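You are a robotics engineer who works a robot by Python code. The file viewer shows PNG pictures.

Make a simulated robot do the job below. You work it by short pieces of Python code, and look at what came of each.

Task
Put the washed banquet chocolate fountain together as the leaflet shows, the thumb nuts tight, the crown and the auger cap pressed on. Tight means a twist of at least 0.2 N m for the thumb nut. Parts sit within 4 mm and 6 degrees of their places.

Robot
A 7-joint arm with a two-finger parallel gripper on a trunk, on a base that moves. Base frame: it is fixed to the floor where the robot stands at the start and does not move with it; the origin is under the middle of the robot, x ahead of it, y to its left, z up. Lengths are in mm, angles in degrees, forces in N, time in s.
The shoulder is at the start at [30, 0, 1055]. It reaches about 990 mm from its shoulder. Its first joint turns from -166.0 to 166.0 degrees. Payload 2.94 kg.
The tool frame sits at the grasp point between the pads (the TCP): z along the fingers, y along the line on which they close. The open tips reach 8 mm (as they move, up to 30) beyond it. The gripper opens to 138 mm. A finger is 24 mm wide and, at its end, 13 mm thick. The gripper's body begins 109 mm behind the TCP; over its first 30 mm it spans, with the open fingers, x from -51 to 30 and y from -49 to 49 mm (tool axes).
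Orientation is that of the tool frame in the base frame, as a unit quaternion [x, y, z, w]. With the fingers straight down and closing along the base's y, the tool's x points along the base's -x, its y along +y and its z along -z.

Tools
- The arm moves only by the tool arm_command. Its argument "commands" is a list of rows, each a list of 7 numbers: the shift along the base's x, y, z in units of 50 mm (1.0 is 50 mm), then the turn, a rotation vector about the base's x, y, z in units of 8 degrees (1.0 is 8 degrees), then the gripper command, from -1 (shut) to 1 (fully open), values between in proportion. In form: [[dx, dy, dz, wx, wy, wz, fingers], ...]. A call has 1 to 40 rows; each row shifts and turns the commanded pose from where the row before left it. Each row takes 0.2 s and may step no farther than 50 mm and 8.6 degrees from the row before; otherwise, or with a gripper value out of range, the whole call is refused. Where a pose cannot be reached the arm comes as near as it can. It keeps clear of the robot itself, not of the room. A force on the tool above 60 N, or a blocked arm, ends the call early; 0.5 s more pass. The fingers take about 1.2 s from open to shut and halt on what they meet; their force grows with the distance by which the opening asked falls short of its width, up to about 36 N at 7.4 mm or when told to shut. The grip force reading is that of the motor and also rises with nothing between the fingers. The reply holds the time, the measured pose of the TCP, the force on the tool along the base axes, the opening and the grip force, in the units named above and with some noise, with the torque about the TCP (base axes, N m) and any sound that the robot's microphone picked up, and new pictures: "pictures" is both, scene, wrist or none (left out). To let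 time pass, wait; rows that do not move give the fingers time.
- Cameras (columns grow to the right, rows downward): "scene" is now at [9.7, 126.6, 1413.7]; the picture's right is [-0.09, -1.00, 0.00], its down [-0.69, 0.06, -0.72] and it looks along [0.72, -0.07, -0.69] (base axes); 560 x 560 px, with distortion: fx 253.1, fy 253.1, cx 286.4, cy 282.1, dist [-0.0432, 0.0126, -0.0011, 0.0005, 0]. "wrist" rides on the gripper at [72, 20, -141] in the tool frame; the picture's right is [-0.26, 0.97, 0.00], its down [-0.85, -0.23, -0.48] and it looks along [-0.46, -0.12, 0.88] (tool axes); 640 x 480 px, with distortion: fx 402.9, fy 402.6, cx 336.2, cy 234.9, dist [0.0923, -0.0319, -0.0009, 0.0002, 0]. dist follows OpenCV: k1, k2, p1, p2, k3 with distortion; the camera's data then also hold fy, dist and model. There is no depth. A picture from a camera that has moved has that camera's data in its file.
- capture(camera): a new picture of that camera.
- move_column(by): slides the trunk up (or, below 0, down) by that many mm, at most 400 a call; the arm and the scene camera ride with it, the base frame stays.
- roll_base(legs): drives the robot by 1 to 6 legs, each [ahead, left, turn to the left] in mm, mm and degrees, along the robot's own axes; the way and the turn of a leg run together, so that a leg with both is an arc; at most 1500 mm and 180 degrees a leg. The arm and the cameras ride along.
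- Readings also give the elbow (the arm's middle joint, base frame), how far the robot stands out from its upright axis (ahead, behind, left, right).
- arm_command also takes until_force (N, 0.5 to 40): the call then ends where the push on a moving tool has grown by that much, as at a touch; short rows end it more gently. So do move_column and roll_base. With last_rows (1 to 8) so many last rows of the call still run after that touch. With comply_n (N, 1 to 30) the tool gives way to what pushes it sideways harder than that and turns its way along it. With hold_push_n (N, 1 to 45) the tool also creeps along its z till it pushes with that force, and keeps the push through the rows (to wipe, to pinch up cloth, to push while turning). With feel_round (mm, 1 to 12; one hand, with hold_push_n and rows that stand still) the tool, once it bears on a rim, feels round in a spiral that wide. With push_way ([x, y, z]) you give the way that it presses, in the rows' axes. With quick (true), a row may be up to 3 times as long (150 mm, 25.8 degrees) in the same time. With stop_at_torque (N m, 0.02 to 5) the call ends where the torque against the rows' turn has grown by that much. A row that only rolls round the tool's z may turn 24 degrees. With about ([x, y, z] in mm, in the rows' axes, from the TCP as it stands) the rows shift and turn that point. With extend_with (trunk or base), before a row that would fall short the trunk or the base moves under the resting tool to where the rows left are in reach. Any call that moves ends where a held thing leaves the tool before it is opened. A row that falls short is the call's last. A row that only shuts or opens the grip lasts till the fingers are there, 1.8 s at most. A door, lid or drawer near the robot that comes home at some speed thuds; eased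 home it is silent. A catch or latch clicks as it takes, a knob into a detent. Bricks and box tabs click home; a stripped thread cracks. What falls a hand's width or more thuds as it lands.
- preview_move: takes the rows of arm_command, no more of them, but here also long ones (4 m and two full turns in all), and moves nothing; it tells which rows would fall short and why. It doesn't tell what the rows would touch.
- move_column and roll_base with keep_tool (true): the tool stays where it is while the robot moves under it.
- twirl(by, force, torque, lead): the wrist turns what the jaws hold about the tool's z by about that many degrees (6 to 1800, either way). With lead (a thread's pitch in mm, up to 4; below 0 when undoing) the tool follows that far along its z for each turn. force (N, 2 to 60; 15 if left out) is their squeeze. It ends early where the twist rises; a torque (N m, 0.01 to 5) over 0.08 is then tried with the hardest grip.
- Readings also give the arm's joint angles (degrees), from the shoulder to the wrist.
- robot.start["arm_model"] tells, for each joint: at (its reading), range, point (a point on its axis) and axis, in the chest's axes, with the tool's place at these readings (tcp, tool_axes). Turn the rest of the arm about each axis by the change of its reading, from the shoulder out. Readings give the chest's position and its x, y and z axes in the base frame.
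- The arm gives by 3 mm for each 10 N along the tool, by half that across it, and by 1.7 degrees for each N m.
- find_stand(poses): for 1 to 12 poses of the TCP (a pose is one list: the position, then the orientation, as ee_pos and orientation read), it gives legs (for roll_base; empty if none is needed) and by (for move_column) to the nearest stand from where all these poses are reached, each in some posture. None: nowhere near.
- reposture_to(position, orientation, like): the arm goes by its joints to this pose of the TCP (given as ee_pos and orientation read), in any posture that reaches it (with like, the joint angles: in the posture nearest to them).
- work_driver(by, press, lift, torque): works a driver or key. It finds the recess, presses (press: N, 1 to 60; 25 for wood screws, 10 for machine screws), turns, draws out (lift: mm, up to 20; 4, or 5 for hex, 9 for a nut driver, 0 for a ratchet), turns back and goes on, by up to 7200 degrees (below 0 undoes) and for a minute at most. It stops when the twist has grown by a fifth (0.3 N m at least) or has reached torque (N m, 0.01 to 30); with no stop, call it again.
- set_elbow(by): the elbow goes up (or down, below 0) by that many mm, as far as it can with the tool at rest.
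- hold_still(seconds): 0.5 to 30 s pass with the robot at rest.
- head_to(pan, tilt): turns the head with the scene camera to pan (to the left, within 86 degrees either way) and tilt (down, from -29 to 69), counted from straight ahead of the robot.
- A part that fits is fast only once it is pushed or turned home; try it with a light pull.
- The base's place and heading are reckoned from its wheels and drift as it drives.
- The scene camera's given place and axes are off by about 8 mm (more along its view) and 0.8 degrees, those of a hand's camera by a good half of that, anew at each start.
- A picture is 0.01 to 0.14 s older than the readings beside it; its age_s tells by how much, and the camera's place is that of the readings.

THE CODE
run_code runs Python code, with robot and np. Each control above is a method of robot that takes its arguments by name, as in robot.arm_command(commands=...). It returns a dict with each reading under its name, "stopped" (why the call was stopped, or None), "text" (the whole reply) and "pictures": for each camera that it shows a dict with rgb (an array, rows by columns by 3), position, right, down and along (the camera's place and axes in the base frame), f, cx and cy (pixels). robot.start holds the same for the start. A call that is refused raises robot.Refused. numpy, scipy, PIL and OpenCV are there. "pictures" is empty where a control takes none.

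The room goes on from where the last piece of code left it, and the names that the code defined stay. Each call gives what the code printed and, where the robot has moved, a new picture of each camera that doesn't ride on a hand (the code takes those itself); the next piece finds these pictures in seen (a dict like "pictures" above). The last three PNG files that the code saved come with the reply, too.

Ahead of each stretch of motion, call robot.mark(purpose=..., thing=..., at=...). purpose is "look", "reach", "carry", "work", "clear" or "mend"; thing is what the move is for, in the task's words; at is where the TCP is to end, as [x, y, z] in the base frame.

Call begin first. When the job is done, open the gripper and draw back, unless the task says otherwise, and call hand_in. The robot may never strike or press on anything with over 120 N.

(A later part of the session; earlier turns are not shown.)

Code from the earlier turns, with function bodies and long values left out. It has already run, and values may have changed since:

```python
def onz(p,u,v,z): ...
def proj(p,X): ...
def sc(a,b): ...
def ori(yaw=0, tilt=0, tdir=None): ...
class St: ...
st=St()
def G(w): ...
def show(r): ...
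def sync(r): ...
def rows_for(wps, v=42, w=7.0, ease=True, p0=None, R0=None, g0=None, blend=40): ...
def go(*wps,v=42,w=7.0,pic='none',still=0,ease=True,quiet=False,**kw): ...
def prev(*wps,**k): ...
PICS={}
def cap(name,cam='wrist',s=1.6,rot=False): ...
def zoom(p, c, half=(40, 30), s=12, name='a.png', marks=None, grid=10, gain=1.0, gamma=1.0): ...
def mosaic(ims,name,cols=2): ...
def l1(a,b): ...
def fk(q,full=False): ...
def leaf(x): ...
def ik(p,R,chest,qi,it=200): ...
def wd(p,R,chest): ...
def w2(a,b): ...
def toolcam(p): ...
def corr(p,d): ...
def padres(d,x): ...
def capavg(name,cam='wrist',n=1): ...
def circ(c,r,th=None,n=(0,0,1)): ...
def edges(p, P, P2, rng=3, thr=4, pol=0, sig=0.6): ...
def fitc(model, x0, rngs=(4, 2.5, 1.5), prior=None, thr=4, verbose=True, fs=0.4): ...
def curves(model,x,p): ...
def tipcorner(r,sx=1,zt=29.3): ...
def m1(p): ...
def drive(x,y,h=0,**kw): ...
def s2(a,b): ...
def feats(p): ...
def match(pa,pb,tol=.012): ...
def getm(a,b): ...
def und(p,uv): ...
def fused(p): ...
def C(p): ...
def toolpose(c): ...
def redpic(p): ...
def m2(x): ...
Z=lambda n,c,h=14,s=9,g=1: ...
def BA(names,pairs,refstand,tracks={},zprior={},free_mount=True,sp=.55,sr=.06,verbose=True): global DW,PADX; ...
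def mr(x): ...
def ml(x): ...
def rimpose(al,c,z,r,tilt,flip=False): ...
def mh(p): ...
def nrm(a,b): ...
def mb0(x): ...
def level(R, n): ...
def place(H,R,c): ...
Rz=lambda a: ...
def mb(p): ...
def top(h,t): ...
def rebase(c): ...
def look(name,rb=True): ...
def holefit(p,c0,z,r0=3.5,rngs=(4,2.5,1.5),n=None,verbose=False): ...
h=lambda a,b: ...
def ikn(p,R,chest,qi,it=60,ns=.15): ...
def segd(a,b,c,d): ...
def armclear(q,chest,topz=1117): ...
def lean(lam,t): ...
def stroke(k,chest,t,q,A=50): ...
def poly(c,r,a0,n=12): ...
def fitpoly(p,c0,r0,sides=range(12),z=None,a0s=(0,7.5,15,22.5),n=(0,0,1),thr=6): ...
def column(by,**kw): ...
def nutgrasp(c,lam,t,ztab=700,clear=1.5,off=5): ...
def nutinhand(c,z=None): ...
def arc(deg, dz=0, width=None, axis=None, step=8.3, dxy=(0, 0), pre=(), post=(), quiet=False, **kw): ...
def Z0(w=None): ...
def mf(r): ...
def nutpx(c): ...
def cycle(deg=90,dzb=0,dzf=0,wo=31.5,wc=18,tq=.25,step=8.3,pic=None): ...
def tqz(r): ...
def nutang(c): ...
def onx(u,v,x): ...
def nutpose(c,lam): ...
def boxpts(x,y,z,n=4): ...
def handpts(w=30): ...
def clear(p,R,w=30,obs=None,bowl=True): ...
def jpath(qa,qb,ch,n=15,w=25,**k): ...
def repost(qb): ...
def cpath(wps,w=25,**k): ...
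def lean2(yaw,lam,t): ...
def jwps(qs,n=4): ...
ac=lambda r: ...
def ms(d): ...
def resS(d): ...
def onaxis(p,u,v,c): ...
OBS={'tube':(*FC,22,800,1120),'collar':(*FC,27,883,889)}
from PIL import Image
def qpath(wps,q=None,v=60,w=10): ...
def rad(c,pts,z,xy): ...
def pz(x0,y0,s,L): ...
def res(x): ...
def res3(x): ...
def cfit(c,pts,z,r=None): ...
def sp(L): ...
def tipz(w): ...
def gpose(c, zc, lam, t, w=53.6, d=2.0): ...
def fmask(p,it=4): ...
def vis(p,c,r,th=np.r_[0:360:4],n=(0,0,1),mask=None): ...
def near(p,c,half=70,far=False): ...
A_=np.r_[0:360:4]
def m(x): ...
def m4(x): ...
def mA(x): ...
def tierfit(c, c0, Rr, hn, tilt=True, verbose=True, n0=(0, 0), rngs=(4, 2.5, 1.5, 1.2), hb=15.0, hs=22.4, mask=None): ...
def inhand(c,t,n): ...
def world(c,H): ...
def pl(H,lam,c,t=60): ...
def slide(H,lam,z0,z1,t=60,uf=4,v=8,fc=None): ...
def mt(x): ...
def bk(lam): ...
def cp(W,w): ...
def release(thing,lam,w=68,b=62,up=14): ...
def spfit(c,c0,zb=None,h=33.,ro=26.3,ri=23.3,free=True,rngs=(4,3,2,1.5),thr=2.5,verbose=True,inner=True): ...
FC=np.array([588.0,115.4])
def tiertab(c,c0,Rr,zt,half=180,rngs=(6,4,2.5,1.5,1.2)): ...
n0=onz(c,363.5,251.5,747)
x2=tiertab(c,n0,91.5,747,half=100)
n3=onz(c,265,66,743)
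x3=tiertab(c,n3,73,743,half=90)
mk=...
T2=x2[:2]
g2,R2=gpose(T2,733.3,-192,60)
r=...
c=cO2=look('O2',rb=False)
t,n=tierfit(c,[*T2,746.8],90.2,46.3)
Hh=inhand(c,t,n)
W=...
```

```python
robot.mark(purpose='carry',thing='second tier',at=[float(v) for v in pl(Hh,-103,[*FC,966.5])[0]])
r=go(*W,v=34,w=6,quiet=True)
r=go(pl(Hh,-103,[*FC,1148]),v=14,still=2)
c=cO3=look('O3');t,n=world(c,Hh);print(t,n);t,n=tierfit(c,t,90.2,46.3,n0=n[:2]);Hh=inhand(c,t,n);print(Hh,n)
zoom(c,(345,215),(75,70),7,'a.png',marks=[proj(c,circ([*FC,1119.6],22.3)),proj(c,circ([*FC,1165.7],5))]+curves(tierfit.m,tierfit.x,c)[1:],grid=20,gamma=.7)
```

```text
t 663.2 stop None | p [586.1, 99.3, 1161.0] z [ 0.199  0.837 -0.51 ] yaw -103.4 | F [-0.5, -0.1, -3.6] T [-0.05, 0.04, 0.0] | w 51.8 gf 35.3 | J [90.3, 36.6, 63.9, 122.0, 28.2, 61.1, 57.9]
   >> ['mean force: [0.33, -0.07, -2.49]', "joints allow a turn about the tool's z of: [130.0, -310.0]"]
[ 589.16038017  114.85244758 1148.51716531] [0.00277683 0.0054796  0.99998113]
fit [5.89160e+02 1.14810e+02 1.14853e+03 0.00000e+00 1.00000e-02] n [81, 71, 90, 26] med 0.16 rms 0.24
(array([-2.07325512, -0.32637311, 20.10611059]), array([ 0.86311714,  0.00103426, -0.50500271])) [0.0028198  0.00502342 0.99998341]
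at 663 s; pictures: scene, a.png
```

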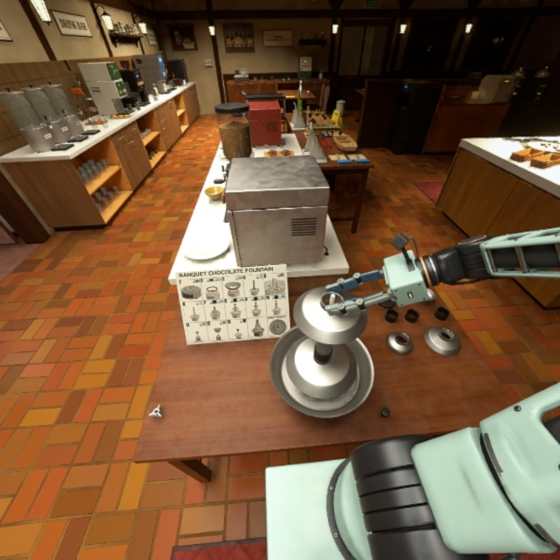

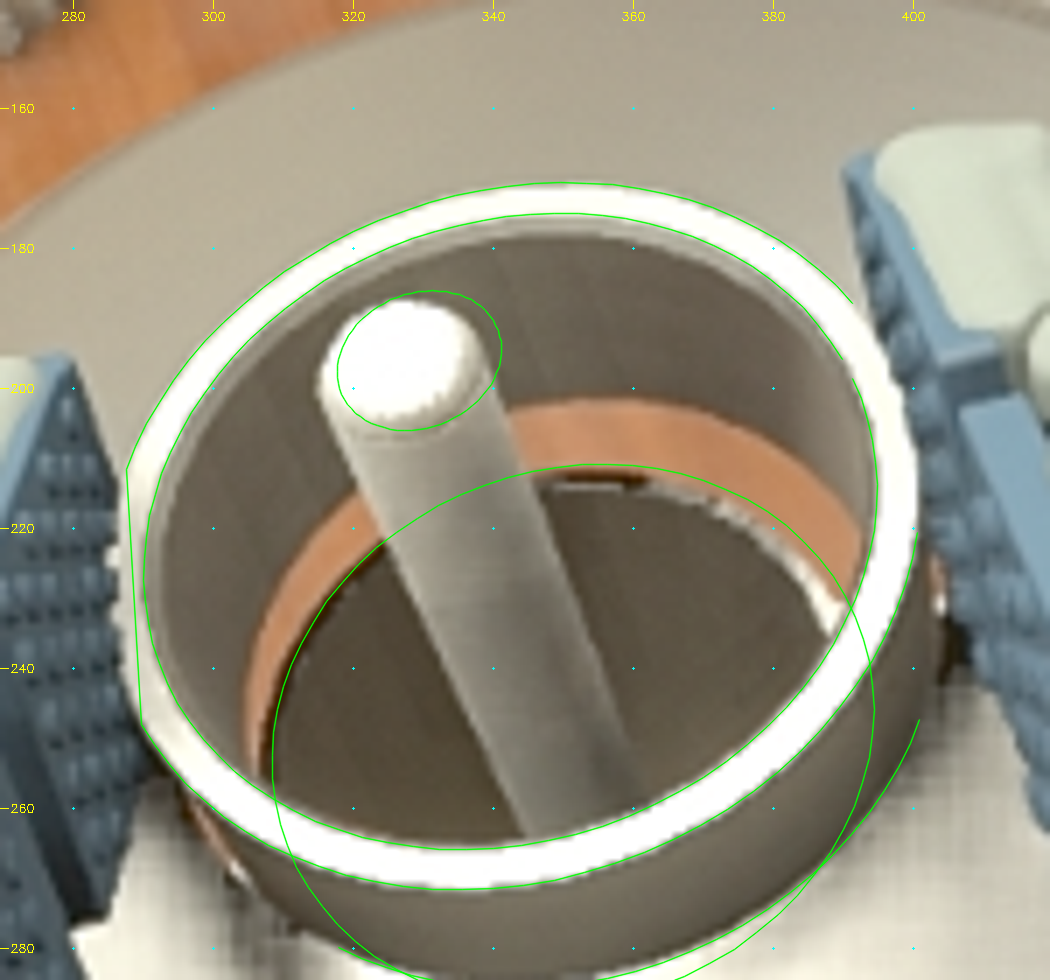

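```python
def fcpx(c,du,dv):
    u=proj(c,[*FC,1119.6])[0];return onz(c,u[0]+du,u[1]+dv,1119.6)[:2]
fc=fcpx(c,-2.0,1.0);print(fc)
r=slide(Hh,-103,1144.5,962,uf=7,v=8,fc=fc+[.2,.3])
c=cO4=look('O4');t,n=world(c,Hh);print(t,n)
Image.fromarray(PICS['O4']['rgb']).save('b.png')
```

```text
[586.85713651 115.34323942]
t 671.5 stop stopped in row 26: the force on the tool changed by as much as was asked; the commanded pose now lies on the row's line, as far along as the tool got | p [584.2, 99.5, 978.7] z [ 0.189  0.844 -0.503] yaw -102.7 | F [0.3, -0.1, -2.6] T [-0.06, -0.02, -0.01] | w 51.8 gf 35.3 | J [77.7, 60.5, 45.4, 120.4, 18.1, 43.8, 46.4]
   >> ["joints allow a turn about the tool's z of: [160.0, -280.0]", "stopped in row 26: the force on the tool changed by as much as was asked; the commanded pose now lies on the row's line, as far along as the tool got"]
[587.82791252 115.52787296 966.70737248] [ 8.79414636e-04 -3.75229558e-03  9.99992573e-01]
at 672 s; pictures: scene, b.png
```

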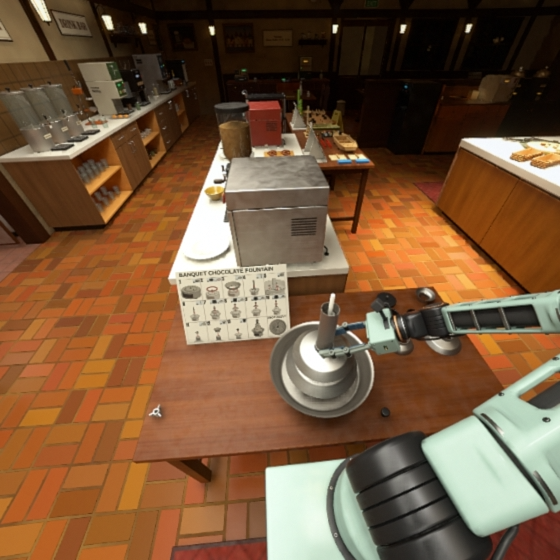

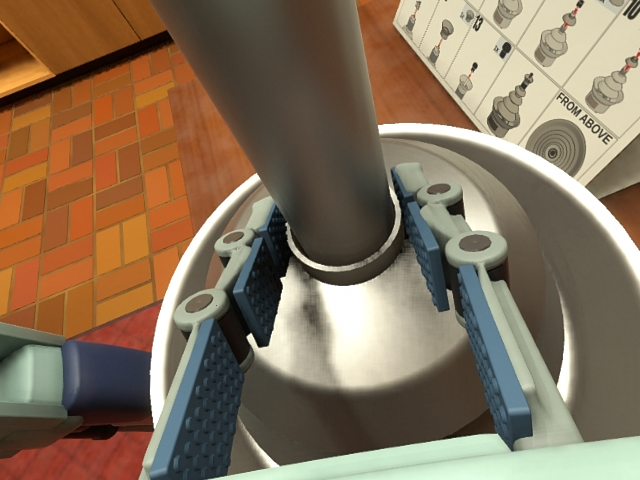

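```python
OBS['sp']=(*FC,26.7,880,967);OBS['t2']=(*FC,70,920,940);OBS['t2b']=(*FC,91,918,925)
SB=np.array([848.5,-262.]);SC=np.array([838.,-349.5]);SD=np.array([836.,-487.5]);T3=np.array([719.,-429.]);T4=np.array([721.,-247.])
OBS.update(T3=(*T3,73,700,703),T3k=(*T3,60,700,715),T3m=(*T3,40,700,725),T3n=(*T3,27,700,743),SC=(*SC,26.5,700,733),SD=(*SD,26.5,700,733),stand=(951,-277,44,700,713),peg=(951,-277,8,700,738),crown=(945,-454,44,700,738))
def worst(p,R,w,k=3,skip=()):
    d=clear(p,R,w,bowl=False);return [(a,round(b)) for a,b in sorted(d.items(),key=lambda z:z[1]) if a not in skip][:k]
ch=np.array(st.r['chest position'])
for lam in(-195,-185,-175,-165):
    for t in (52,56,60):
        g,R=gpose(SB,711,lam,t,52,5);wr=g-R.apply([0,0,272])
        print(lam,t,worst(g,R,66),round(np.linalg.norm(wr-ch-[30,0,0])))
```

```text
-195 52 [('SC', 15), ('T4n', 26), ('stand', 45)] 611
-195 56 [('SC', 15), ('T4n', 16), ('T4k', 40)] 610
-195 60 [('T4n', 7), ('SC', 15), ('T4k', 31)] 611
-185 52 [('SC', 9), ('T4n', 26), ('stand', 47)] 628
-185 56 [('SC', 9), ('T4n', 16), ('T4k', 40)] 628
-185 60 [('T4n', 7), ('SC', 10), ('T4k', 31)] 630
-175 52 [('SC', 5), ('T4n', 26), ('stand', 41)] 652
-175 56 [('SC', 5), ('T4n', 16), ('T4k', 40)] 653
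-175 60 [('SC', 5), ('T4n', 7), ('T4k', 31)] 656
-165 52 [('SC', 3), ('T4n', 26), ('stand', 35)] 680
-165 56 [('SC', 2), ('T4n', 16), ('T4k', 37)] 683
-165 60 [('SC', 1), ('T4n', 7), ('T4k', 31)] 687
at 672 s; pictures: none, as the robot has not moved
```

```python
gB,RB=gpose(SB,710.5,-192,55,52,5)
pc=st.p+bk(-103)*62+[0,0,14]
W=[(pc,st.R,72),([680,-130,950],lean(-135,58),70),(gB+[-18,3,62],RB,70)]
d=cp(W+[(gB,RB,66)],70);print(sorted(d.items(),key=lambda z:z[1])[:6]);prev(*W,(gB,RB,66))
release('second tier',-103)
robot.mark(purpose='reach',thing='second spacer',at=[float(x) for x in gB])
r=go(*W[1:],still=2)
c=cP1=look('P1')
Image.fromarray(PICS['P1']['rgb']).save('b.png')
x=spfit(c,[*SB,733],700,ri=24,rngs=(6,4,3,2,1.5))
zoom(c,proj(c,[*SB,720])[0],(60,60),8,'a.png',marks=curves(spfit.m,x,c),gamma=.55)
```

```text
[('sp', 9), ('tube', 12), ('SC', 12), ('t2', 16), ('T4n', 18), ('t2b', 28)]
every row is in reach
t 677.1 stop None | p [816.9, -257.0, 798.0] z [ 0.8   -0.169 -0.576] yaw 167.9 | F [-0.4, 0.1, 0.4] T [0.01, 0.0, 0.01] | w 69.9 gf 0.0 | J [86.2, 111.3, 70.6, 84.7, 28.0, -21.5, 49.6]
   >> ['mean force: [0.07, 0.0, -0.41]', "joints allow a turn about the tool's z of: [140.0, -360.0]"]
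fit [ 848.94 -261.63  732.03   25.78   24.01] n [31, 31, 51, 21] med 0.28 rms 0.49
at 677 s; pictures: scene, b.png, a.png
```

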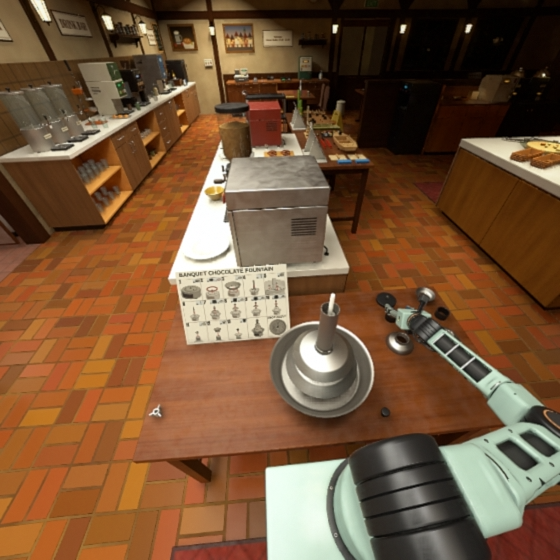

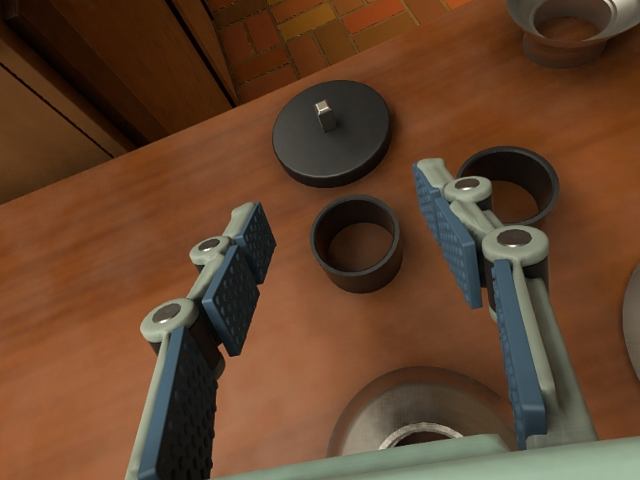

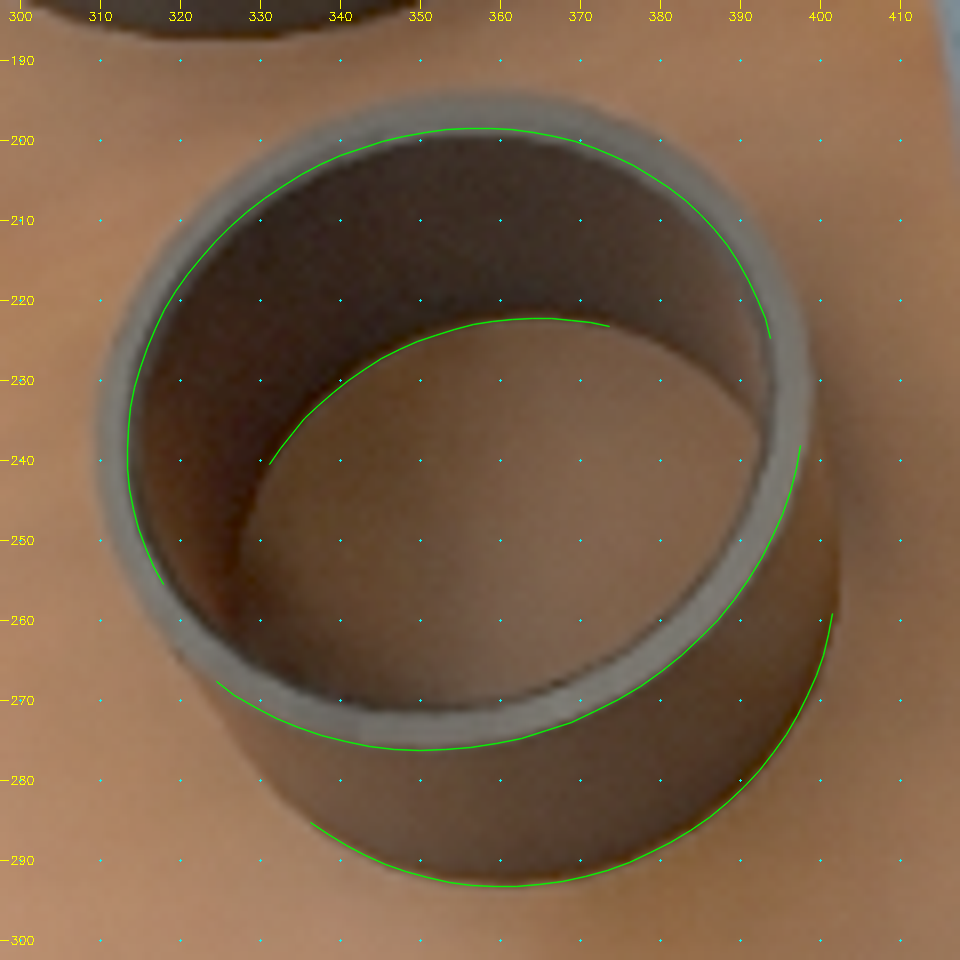

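```python
SB=np.array([849.3,-261.6]);gB,RB=gpose(SB,710.5,-192,55,52,5)
robot.mark(purpose='reach',thing='second spacer',at=[float(v) for v in gB])
r=go((gB+[-2,0,26],RB,67),(gB,RB,64),v=16,quiet=True)
r=go((gB,RB,'shut'),still=2);print(r['elbow'])
c=cP2=look('P2',rb=False)
x=spfit(c,[*SB,733],700,ri=24);zoom(c,(345,220),(75,75),6,'a.png',marks=curves(spfit.m,x,c),gamma=.55)
HA=inhand(c,x[:3],np.array([0,0,1.]));print(HA)
W=[pl(HA,-190,[SB[0]-3,SB[1]+2,790],55),pl(HA,-150,[730,-130,980],55),pl(HA,-110,[610,60,1205],55),pl(HA,-103,[*FC,1216],55),pl(HA,-103,[*FC,1195],55)]
d=cp(W+[pl(HA,-103,[*FC,1000],55)],52);print(sorted(d.items(),key=lambda z:z[1])[:6]);prev(*W,pl(HA,-103,[*FC,1000],55))
```

```text
t 680.0 stop None | p [835.8, -259.0, 738.6] z [ 0.804 -0.171 -0.57 ] yaw 168.0 | F [0.0, -0.7, -0.6] T [0.0, -0.02, 0.01] | w 51.7 gf 34.8 | J [79.7, 115.5, 68.4, 72.1, 18.4, -14.1, 58.4]
   >> ['mean force: [0.02, -0.15, -0.21]', "joints allow a turn about the tool's z of: [120.0, -360.0]"]
[309.9, -189.8, 1061.1]
fit [ 849.32 -261.01  731.55   25.59   23.86] n [29, 29, 40, 21] med 0.44 rms 0.62
(array([ 2.073021  , -0.20820087, 15.31387263]), array([ 0.82039761,  0.00226498, -0.57178897]))
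[('tube', 3), ('sp', 13), ('rod', 20), ('SC', 23), ('T4n', 33), ('t2', 40)]
every row is in reach
at 680 s; pictures: scene, a.png
```

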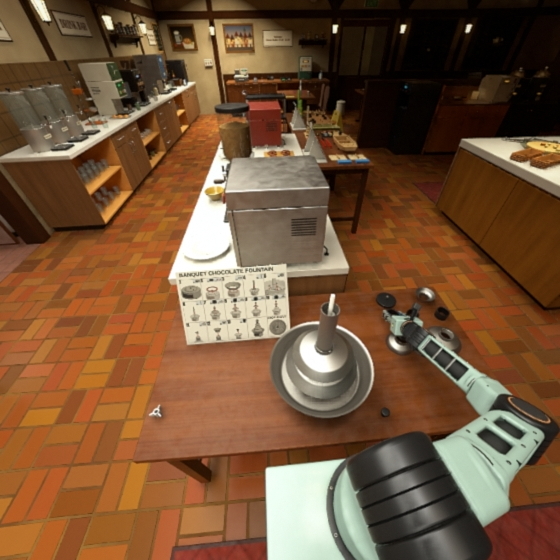

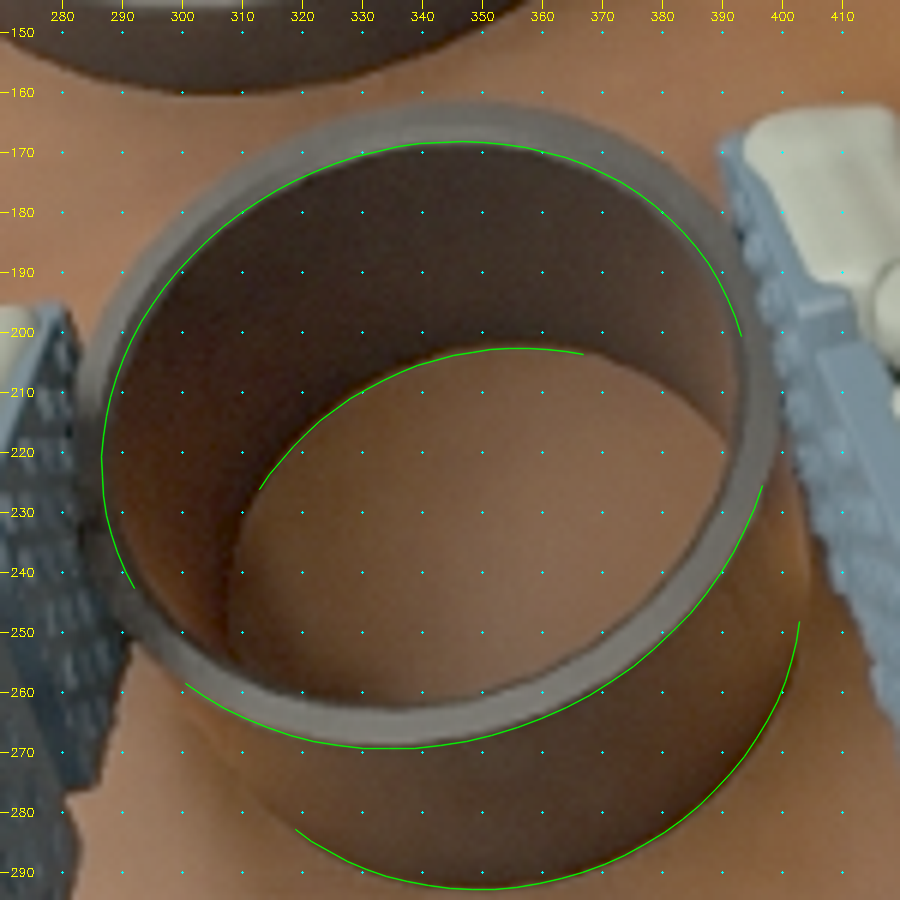

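```python
def spfit2(c,c0,zb=None,h=32.9,ro=26.35,ri=24.,rngs=(3,2,1.5),thr=2.5):
    c0=np.array(c0,float)
    def m(x):
        t=np.array(x[:3]);b=t-[0,0,h]
        return [(c,b,ro,near(c,c0,48)),(c,t,ro,near(c,c0,52),None,1),(c,t,ro,near(c,c0,60,True)),(c,b,ri,near(c,c0,44,True))]
    x=fitc(m,list(c0),rngs,thr=thr,prior=(lambda x:[(x[2]-h-zb)*2]) if zb else None);spfit2.m=m;return x
x=spfit2(c,[849.9,-261.1,732.9],700);zoom(c,(345,220),(75,75),6,'b.png',marks=curves(spfit2.m,x,c),gamma=.55)
HA=inhand(c,x[:3],np.array([0,0,1.]));print(HA)
W=[pl(HA,-190,[SB[0]-3,SB[1]+2,790],55),pl(HA,-150,[730,-130,980],55),pl(HA,-110,[610,60,1205],55),pl(HA,-103,[*FC,1216],55),pl(HA,-103,[*FC,1195],55)]
robot.mark(purpose='carry',thing='second spacer',at=[float(v) for v in pl(HA,-103,[*FC,1000],55)[0]])
r=go(*W,v=36,w=6,quiet=True)
r=go(pl(HA,-103,[*FC,1159],55),v=14,still=2)
c=cP3=look('P3');t,n=world(c,HA);print(t,n)
x=spfit2(c,t)
zoom(c,(345,215),(75,70),7,'a.png',marks=[proj(c,circ([*FC,1119.6],22.3)),proj(c,circ([*FC,1165.7],5))]+curves(spfit2.m,x,c),grid=20,gamma=.7)
```

```text
fit [ 850.21 -261.17  732.07] n [25, 27, 30, 23] med 0.12 rms 0.31
(array([ 3.01904218, -0.22883182, 15.75793996]), array([ 0.82039761,  0.00226498, -0.57178897]))
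t 686.4 stop None | p [585.5, 100.3, 1166.8] z [ 0.188  0.802 -0.568] yaw -102.8 | F [0.5, 0.0, -0.8] T [0.0, 0.01, -0.04] | w 51.7 gf 34.6 | J [92.8, 34.3, 68.5, 122.3, 25.6, 60.2, 61.5]
   >> ['mean force: [-0.44, -0.05, -0.39]', "joints allow a turn about the tool's z of: [130.0, -320.0]"]
[ 588.03440803  114.48162916 1159.91137948] [-6.59999104e-03 -5.08371307e-04  9.99978091e-01]
fit [ 588.1   114.5  1160.08] n [25, 27, 30, 18] med 0.14 rms 0.29
at 686 s; pictures: scene, b.png, a.png
```

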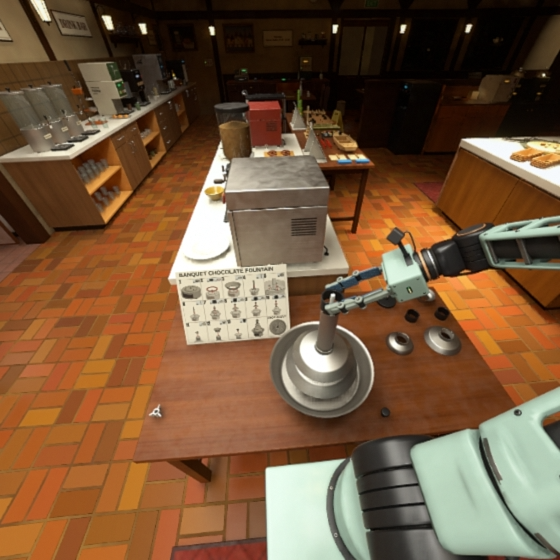

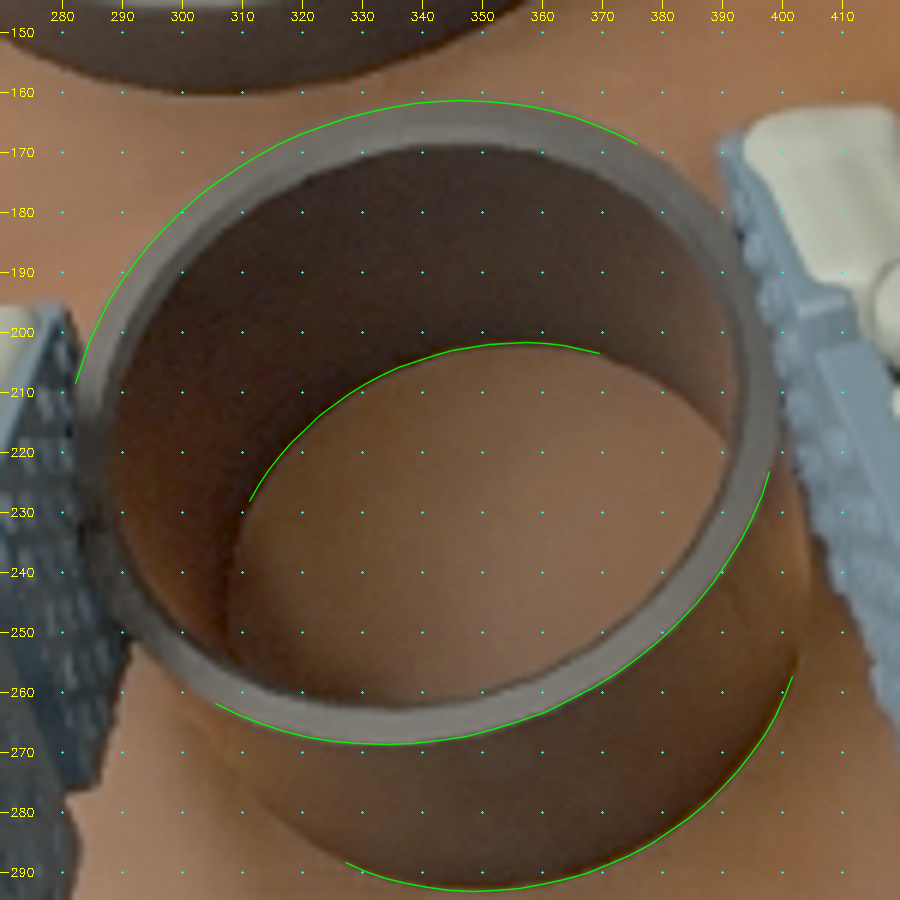

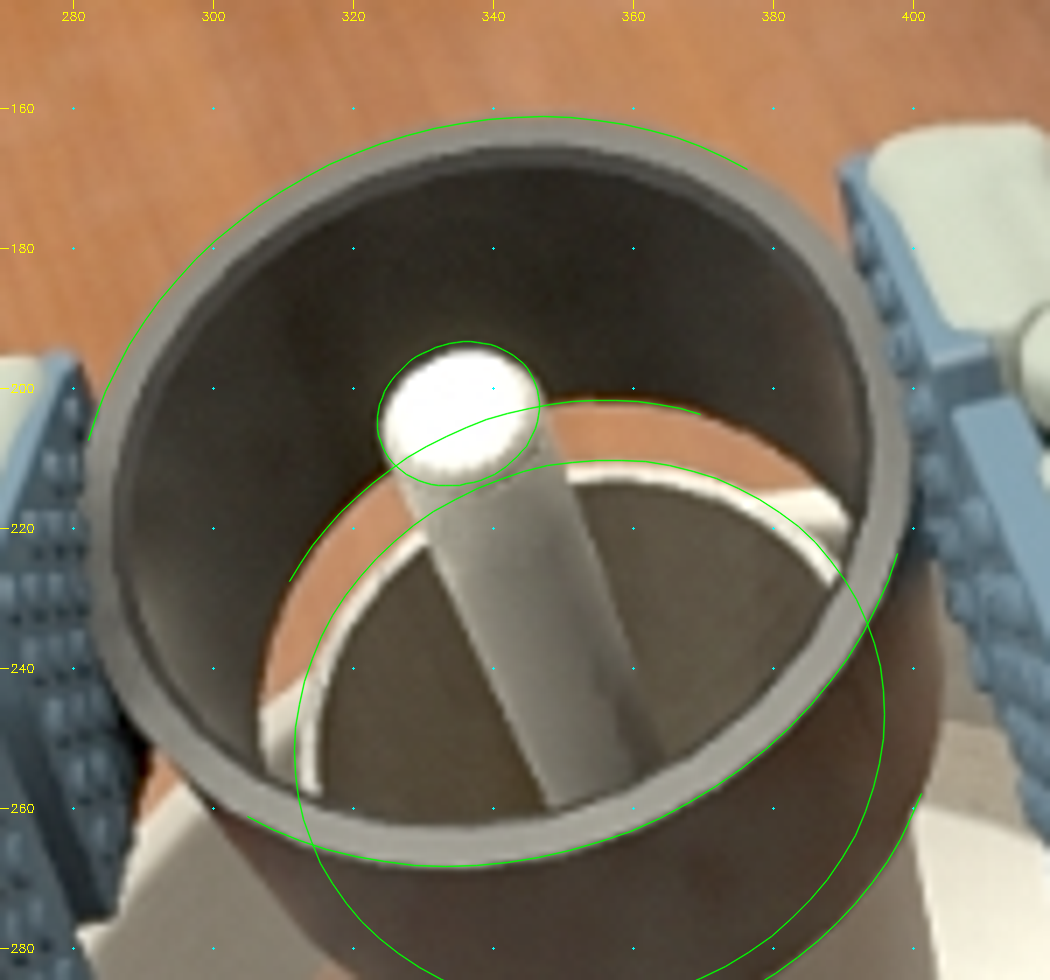

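```python
fc=fcpx(c,.5,.3);print(fc)
r=slide(HA,-103,1155,995,t=55,uf=7,v=8,fc=fc)
c=cP4=look('P4');t,n=world(c,HA);print(t,n)
Image.fromarray(PICS['P4']['rgb']).save('b.png')
OBS['sp']=(*FC,26.7,880,1000)
ch=np.array(st.r['chest position'])
for lam in(-205,-195,-185):
    for tt in (56,60):
        g,R=gpose(T3,730,lam,tt);wr=g-R.apply([0,0,272])
        print(lam,tt,worst(g,R,66,skip=('T3','T3k','T3m','T3n')),round(np.linalg.norm(wr-ch-[30,0,0])))
```

```text
[588.17289687 115.12274172]
t 693.9 stop stopped in row 24: the force on the tool changed by as much as was asked; the commanded pose now lies on the row's line, as far along as the tool got | p [584.1, 100.3, 1004.8] z [ 0.189  0.798 -0.572] yaw -103.3 | F [0.5, -0.1, 0.3] T [0.03, 0.02, -0.06] | w 51.7 gf 34.7 | J [80.0, 54.7, 50.7, 123.8, 15.6, 41.8, 53.5]
   >> ["joints allow a turn about the tool's z of: [150.0, -290.0]", "stopped in row 24: the force on the tool changed by as much as was asked; the commanded pose now lies on the row's line, as far along as the tool got"]
[587.08741243 114.97505519 998.62224128] [ 0.00116772 -0.00192615  0.99999746]
-205 56 [('SC', 72), ('T4', 78), ('T4k', 80)] 615
-205 60 [('SC', 73), ('T4', 77), ('T4k', 78)] 616
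-195 56 [('SC', 75), ('T4', 79), ('T4k', 82)] 639
-195 60 [('SC', 77), ('T4', 78), ('T4k', 81)] 641
-185 56 [('SC', 81), ('SD', 81), ('T4', 82)] 668
-185 60 [('T4', 82), ('SC', 82), ('SD', 83)] 671
at 694 s; pictures: scene, b.png
```

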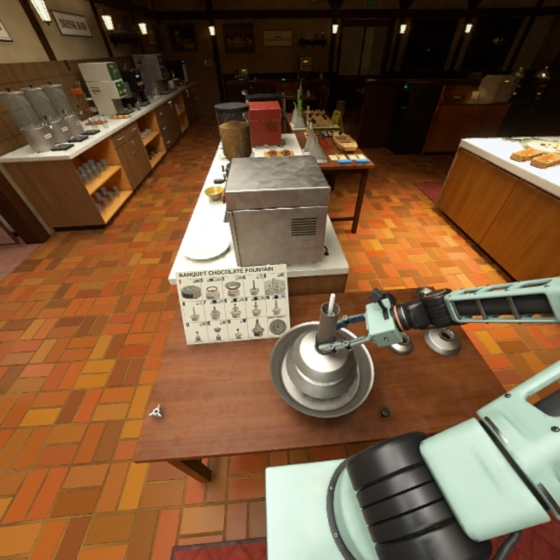

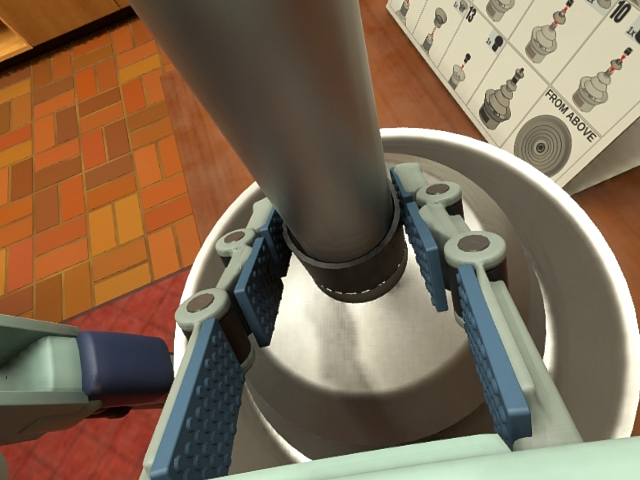

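```python
g3,R3=gpose(T3,730,-195,60)
pc=st.p+bk(-103)*62+[0,0,14]
W=[(pc,st.R,72),([630,-170,960],lean(-138,58),70),(g3+[-14,4,55],R3,72)]
d=cp(W,70);print(sorted(d.items(),key=lambda z:z[1])[:6]);prev(*W,(g3,R3,66))
release('second spacer',-103)
robot.mark(purpose='reach',thing='third tier',at=[float(x) for x in g3])
r=go(*W[1:],still=2)
c=cQ1=look('Q1')
Image.fromarray(PICS['Q1']['rgb']).save('b.png')
x3=tiertab(c,T3,72.3,743,half=100)
zoom(c,(365,280),(130,120),4,'a.png',marks=curves(tiertab.m,x3,c),grid=20)
```

```text
[('sp', 8), ('tube', 13), ('t2', 41), ('T3n', 43), ('t2b', 53), ('T3m', 60)]
every row is in reach
t 699.8 stop None | p [688.1, -420.2, 809.8] z [ 0.837 -0.226 -0.499] yaw 165.0 | F [-0.1, -0.1, 0.5] T [0.0, 0.0, -0.05] | w 71.2 gf 0.0 | J [98.3, 100.8, 57.9, 75.5, 41.2, 5.1, 43.2]
   >> ['mean force: [0.05, -0.04, 0.25]', "joints allow a turn about the tool's z of: [150.0, -320.0]"]
fit [ 717.84 -429.68   72.34  742.19   26.61   24.06  726.79  719.33] n [32, 81, 74, 28, 26] med 0.09 rms 0.15
at 700 s; pictures: scene, b.png, a.png
```

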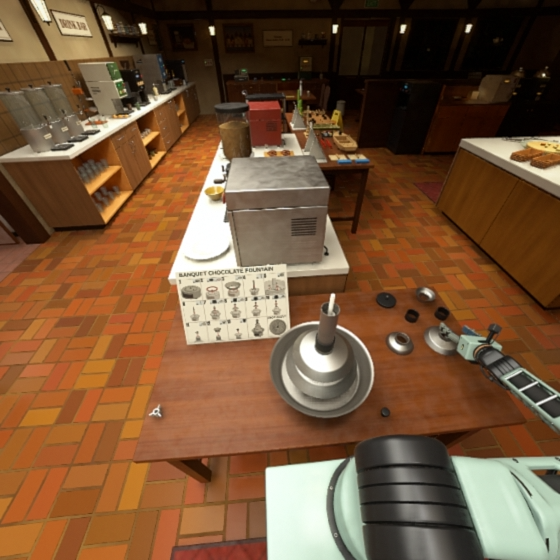

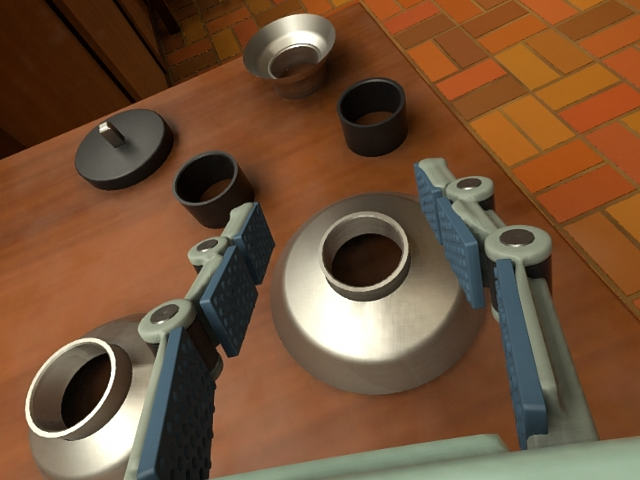

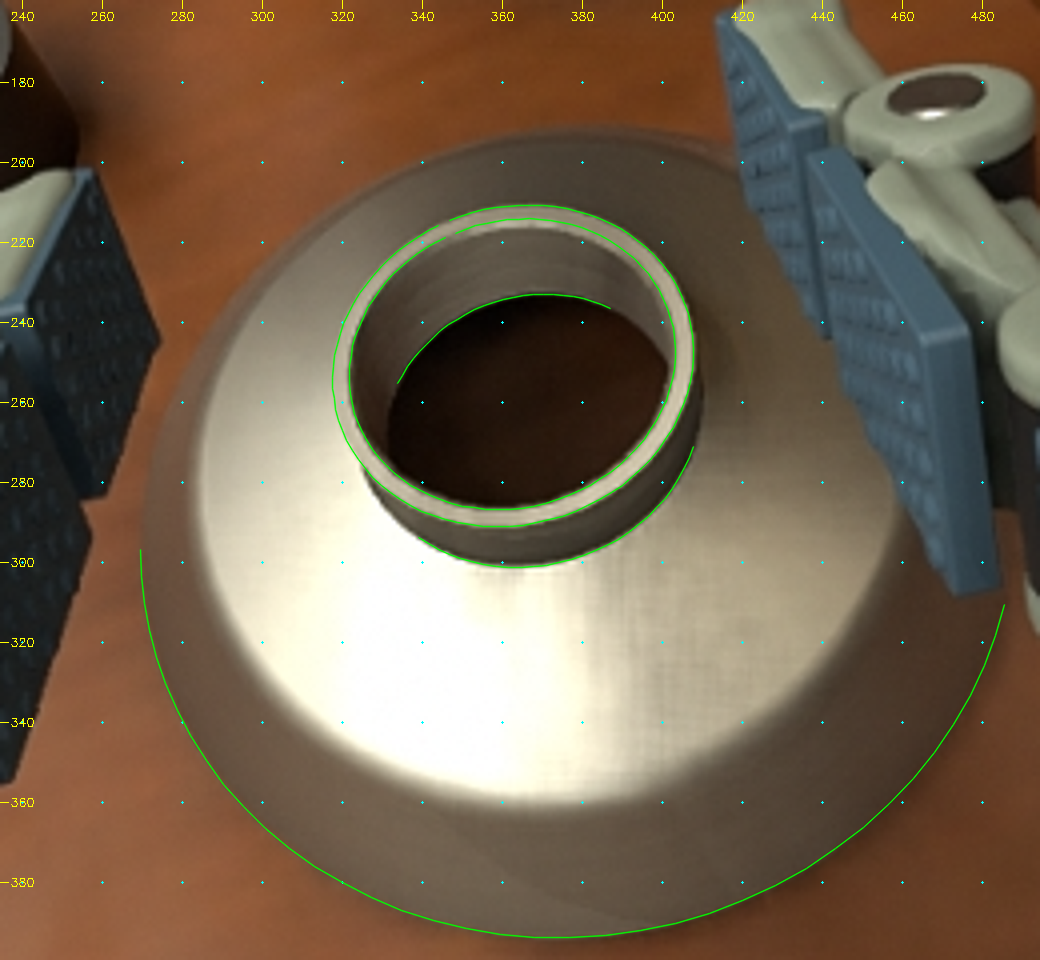

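```python
T3=x3[:2];g3,R3=gpose(T3,728.8,-195,60)
robot.mark(purpose='reach',thing='third tier',at=[float(x) for x in g3])
r=go((g3+[-2,.5,14],R3,66),v=18,quiet=True)
r=go((g3,R3,63),v=5,until_force=5)
if not r['stopped']:
    r=go((g3,R3,'shut'),still=2);print(mf(r))
c=cQ2=look('Q2',rb=False);Image.fromarray(PICS['Q2']['rgb']).save('a.png')
t,n=tierfit(c,[*T3,742.2],72.3,41.7);Hh=inhand(c,t,n);print(Hh)
W=[pl(Hh,-193,[T3[0]-3,T3[1]+3,815]),pl(Hh,-150,[660,-220,1010]),pl(Hh,-114,[603,5,1222]),pl(Hh,-106,[592,82,1226]),pl(Hh,-103,[*FC,1210]),pl(Hh,-103,[*FC,1195])]
for k in('T3','T3k','T3m','T3n'):OBS.pop(k)
d=cp(W,52);print(sorted(d.items(),key=lambda z:z[1])[:6]);prev(*W)
```

```text
t 702.6 stop None | p [698.1, -424.8, 753.9] z [ 0.838 -0.224 -0.498] yaw 165.0 | F [1.1, 0.2, 1.0] T [-0.01, 0.02, 0.05] | w 63.0 gf 0.0 | J [92.7, 107.0, 56.2, 63.4, 40.7, 10.6, 42.7]
   >> ["joints allow a turn about the tool's z of: [150.0, -290.0]"]
t 703.8 stop None | p [698.0, -424.9, 754.0] z [ 0.838 -0.224 -0.498] yaw 165.0 | F [-0.4, 0.4, -0.7] T [0.04, -0.06, 0.0] | w 52.9 gf 35.4 | J [92.7, 107.1, 56.3, 63.4, 40.6, 10.6, 42.6]
   >> ['mean force: [-0.28, -0.05, 0.16]', "joints allow a turn about the tool's z of: [150.0, -290.0]"]
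[-0.28 -0.05  0.16]
fit [ 716.39 -429.5   742.58   -0.     -0.  ] n [65, 73, 56, 26] med 0.2 rms 0.32
(array([-1.24310181, -0.09871553, 21.49032093]), array([ 0.86655811,  0.00192667, -0.49907247]))
[('rod', 26), ('tube', 61), ('SC', 87), ('T4', 92), ('T4k', 93), ('SD', 94)]
every row is in reach
at 704 s; pictures: scene, a.png
```

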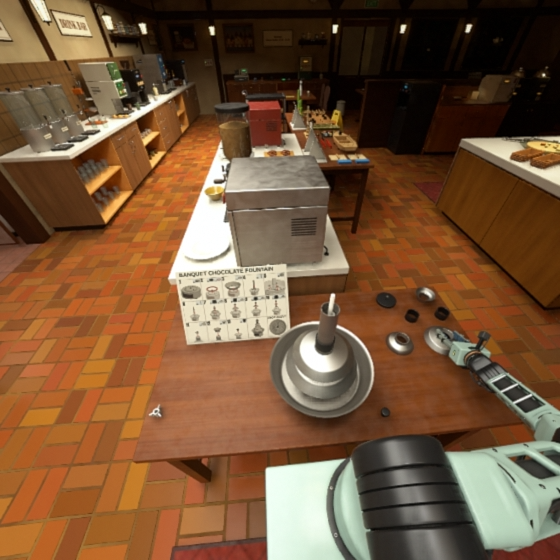

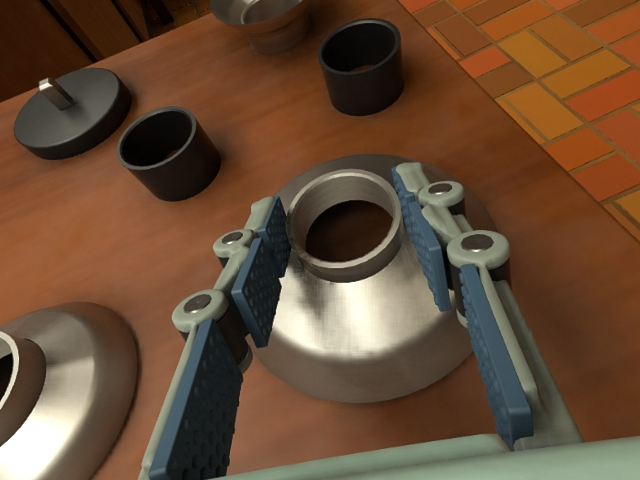

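```python
robot.mark(purpose='carry',thing='third tier',at=[float(v) for v in pl(Hh,-103,[*FC,1022])[0]])
r=go(*W,v=35,w=6,quiet=True)
r=go(pl(Hh,-103,[*FC,1148]),v=14,still=2)
c=cQ3=look('Q3');t,n=world(c,Hh);print(t,n);t,n=tierfit(c,t,72.3,41.7,n0=n[:2]);Hh=inhand(c,t,n);print(Hh,n)
zoom(c,(345,215),(75,70),7,'a.png',marks=[proj(c,circ([*FC,1119.6],22.3)),proj(c,circ([*FC,1165.7],5))]+curves(tierfit.m,tierfit.x,c)[1:],grid=20,gamma=.7)
```

```text
t 710.8 stop None | p [583.7, 97.8, 1158.7] z [ 0.192  0.842 -0.504] yaw -102.9 | F [-0.1, -0.3, -2.0] T [-0.03, -0.01, -0.02] | w 52.9 gf 35.0 | J [91.2, 37.7, 64.7, 122.1, 27.1, 61.2, 58.3]
   >> ['mean force: [-0.19, -0.02, -1.83]', "joints allow a turn about the tool's z of: [130.0, -310.0]"]
[ 587.65159939  115.75742388 1147.08244472] [0.00374168 0.00511228 0.99997993]
fit [ 587.65  115.65 1147.26    0.      0.  ] n [69, 73, 90, 25] med 0.17 rms 0.25
(array([-1.13965161, -0.07446523, 21.31193809]), array([ 0.86599938,  0.00211702, -0.50004059])) [0.0036782  0.0039802  0.99998531]
at 711 s; pictures: scene, a.png
```

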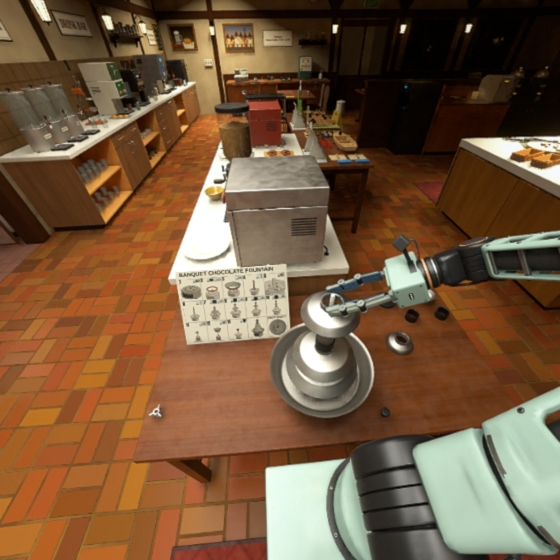

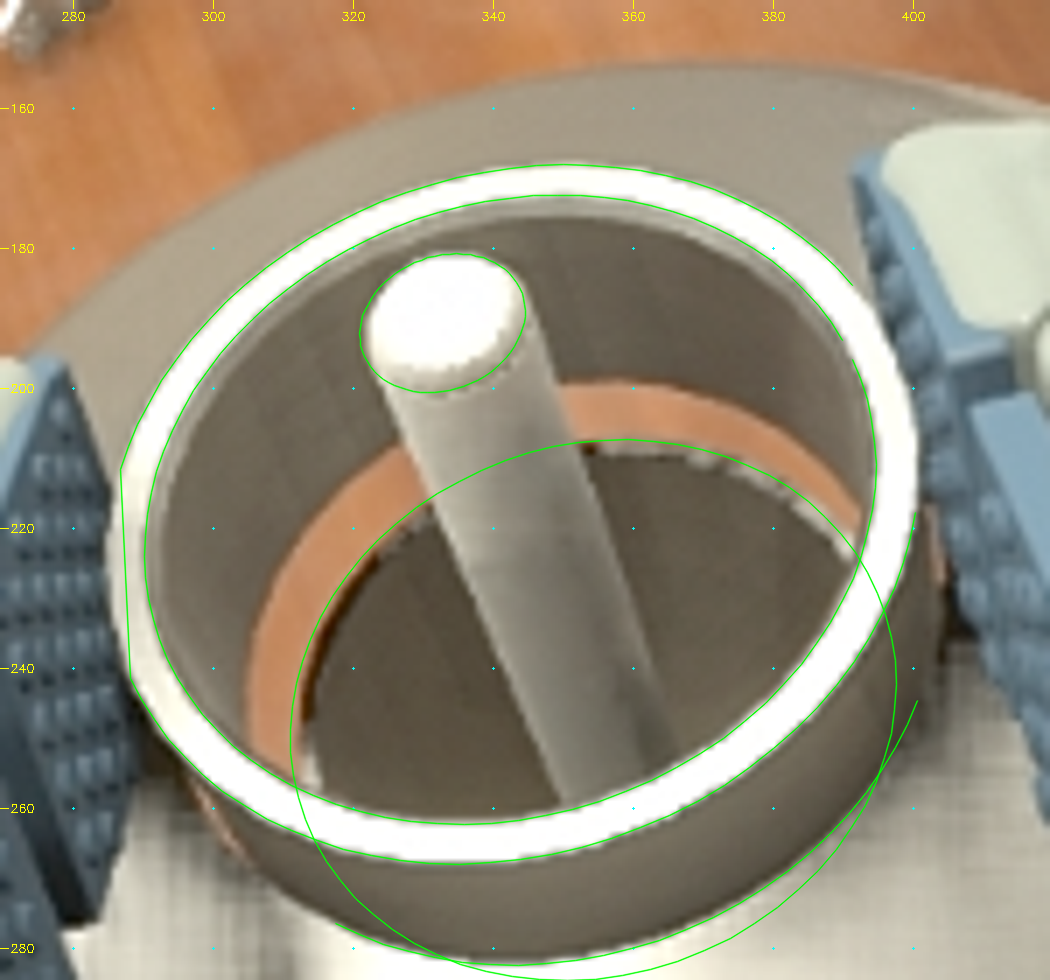

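```python
fc=fcpx(c,.7,0);print(fc)
r=slide(Hh,-103,1144,1017,uf=7,v=8,fc=fc)
c=cQ4=look('Q4');t,n=world(c,Hh);print(t,n)
Image.fromarray(PICS['Q4']['rgb']).save('b.png')
OBS['sp']=(*FC,26.7,880,1022);OBS['t3']=(*FC,58,980,996);OBS['t3b']=(*FC,73,978,983)
for nm,S_ in(('C',SC),('D',SD)):
    x=spfit2(cQ2,[*S_,733],700,rngs=(5,3,2));print(x)
for lam in(-205,-195,-185):
    for tt in (55,60):
        g,R=gpose(SC,710,lam,tt,52,5);wr=g-R.apply([0,0,272])
        print(lam,tt,worst(g,R,66,skip=('SC',)),round(np.linalg.norm(wr-ch-[30,0,0])))
```

```text
[588.32304083 115.23313247]
t 716.9 stop stopped in row 19: the force on the tool changed by as much as was asked; the commanded pose now lies on the row's line, as far along as the tool got | p [584.7, 98.3, 1031.7] z [ 0.195  0.847 -0.495] yaw -102.8 | F [1.3, -0.2, 1.0] T [0.03, 0.07, 0.02] | w 52.9 gf 34.9 | J [82.1, 54.6, 51.4, 122.2, 19.2, 48.0, 50.5]
   >> ["joints allow a turn about the tool's z of: [150.0, -290.0]", "stopped in row 19: the force on the tool changed by as much as was asked; the commanded pose now lies on the row's line, as far along as the tool got"]
[ 588.42705928  115.04342087 1020.49830719] [-0.00339242 -0.00753396  0.99996586]
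fit [ 846.47 -347.54  725.3 ] n [25, 27, 31, 17] med 0.9 rms 1.79
[ 846.46579228 -347.54095154  725.30431636]
fit [ 837.37 -489.37  731.26] n [25, 27, 29, 19] med 0.19 rms 0.84
[ 837.37167425 -489.37291062  731.25888586]
-205 55 [('T4n', 18), ('T4k', 42), ('stand', 45)] 640
-205 60 [('T4n', 6), ('T4k', 30), ('T4', 43)] 640
-195 55 [('T4n', 18), ('T4k', 42), ('stand', 48)] 655
-195 60 [('T4n', 6), ('T4k', 30), ('T4', 43)] 656
-185 55 [('T4n', 23), ('T4k', 42), ('T4', 51)] 677
-185 60 [('T4n', 16), ('T4k', 30), ('T4', 43)] 679
at 717 s; pictures: scene, b.png
```

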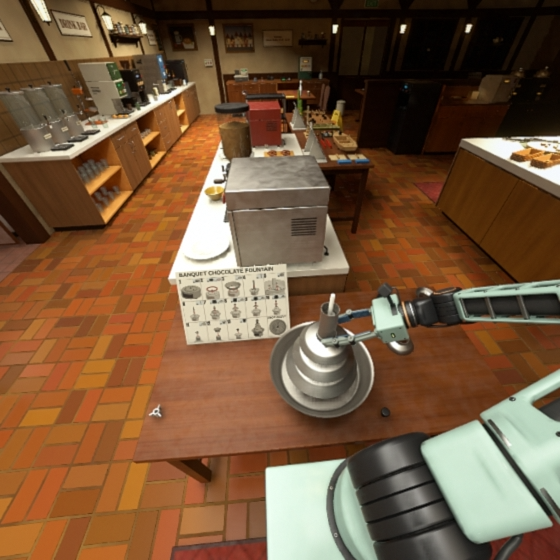

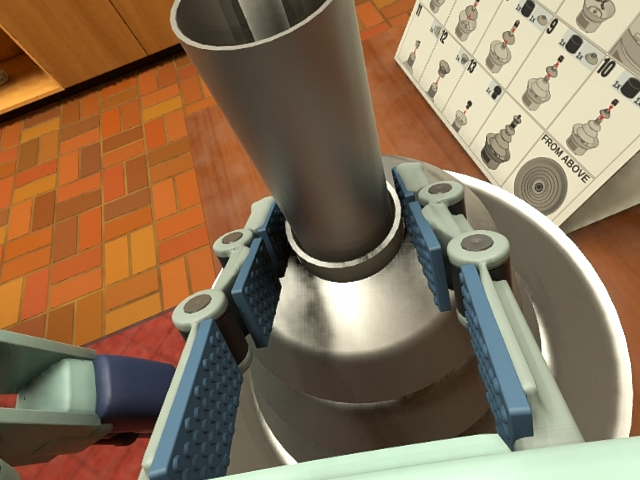

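```python
gC,RC_=gpose(SC,710.5,-195,55,52,5)
pc=st.p+bk(-103)*62+[0,0,14]
W=[(pc,st.R,72),([680,-150,970],lean(-138,58),70),(gC+[-18,4,62],RC_,70)]
d=cp(W,70);print(sorted(d.items(),key=lambda z:z[1])[:6]);prev(*W,(gC,RC_,66))
```

```text
[('sp', 8), ('tube', 12), ('t3', 14), ('t3b', 27), ('SC', 41), ('t2', 65)]
every row is in reach
at 717 s; pictures: scene
```

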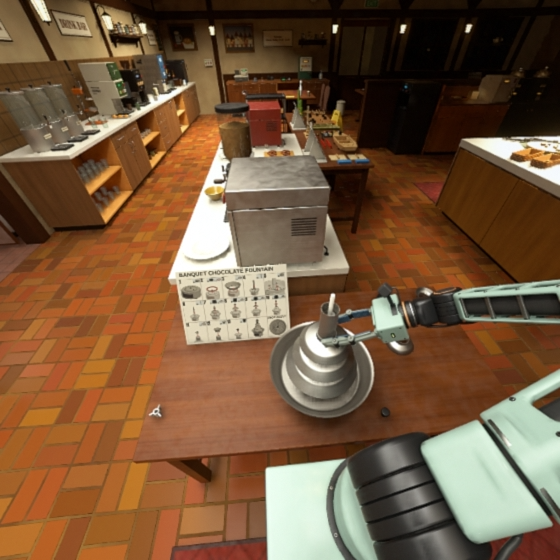

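```python
release('third tier',-103)
robot.mark(purpose='reach',thing='third spacer',at=[float(x) for x in gC])
r=go(*W[1:],still=2)
c=cR1=look('R1')
Image.fromarray(PICS['R1']['rgb']).save('b.png')
x=spfit2(c,[*SC,733],700,rngs=(6,4,3,2,1.5))
zoom(c,proj(c,[*SC,720])[0],(60,60),8,'a.png',marks=curves(spfit2.m,x,c),gamma=.55)
```

```text
t 722.6 stop None | p [806.1, -343.7, 798.9] z [ 0.795 -0.205 -0.571] yaw 165.4 | F [-0.1, -0.4, -1.2] T [-0.02, -0.02, 0.01] | w 70.2 gf 0.0 | J [83.4, 103.9, 64.2, 72.6, 38.4, -9.4, 49.4]
   >> ['mean force: [0.11, 0.17, 0.02]', "joints allow a turn about the tool's z of: [160.0, -360.0]"]
fit [ 839.85 -349.96  732.36] n [25, 27, 31, 23] med 0.11 rms 0.24
at 723 s; pictures: scene, b.png, a.png
```

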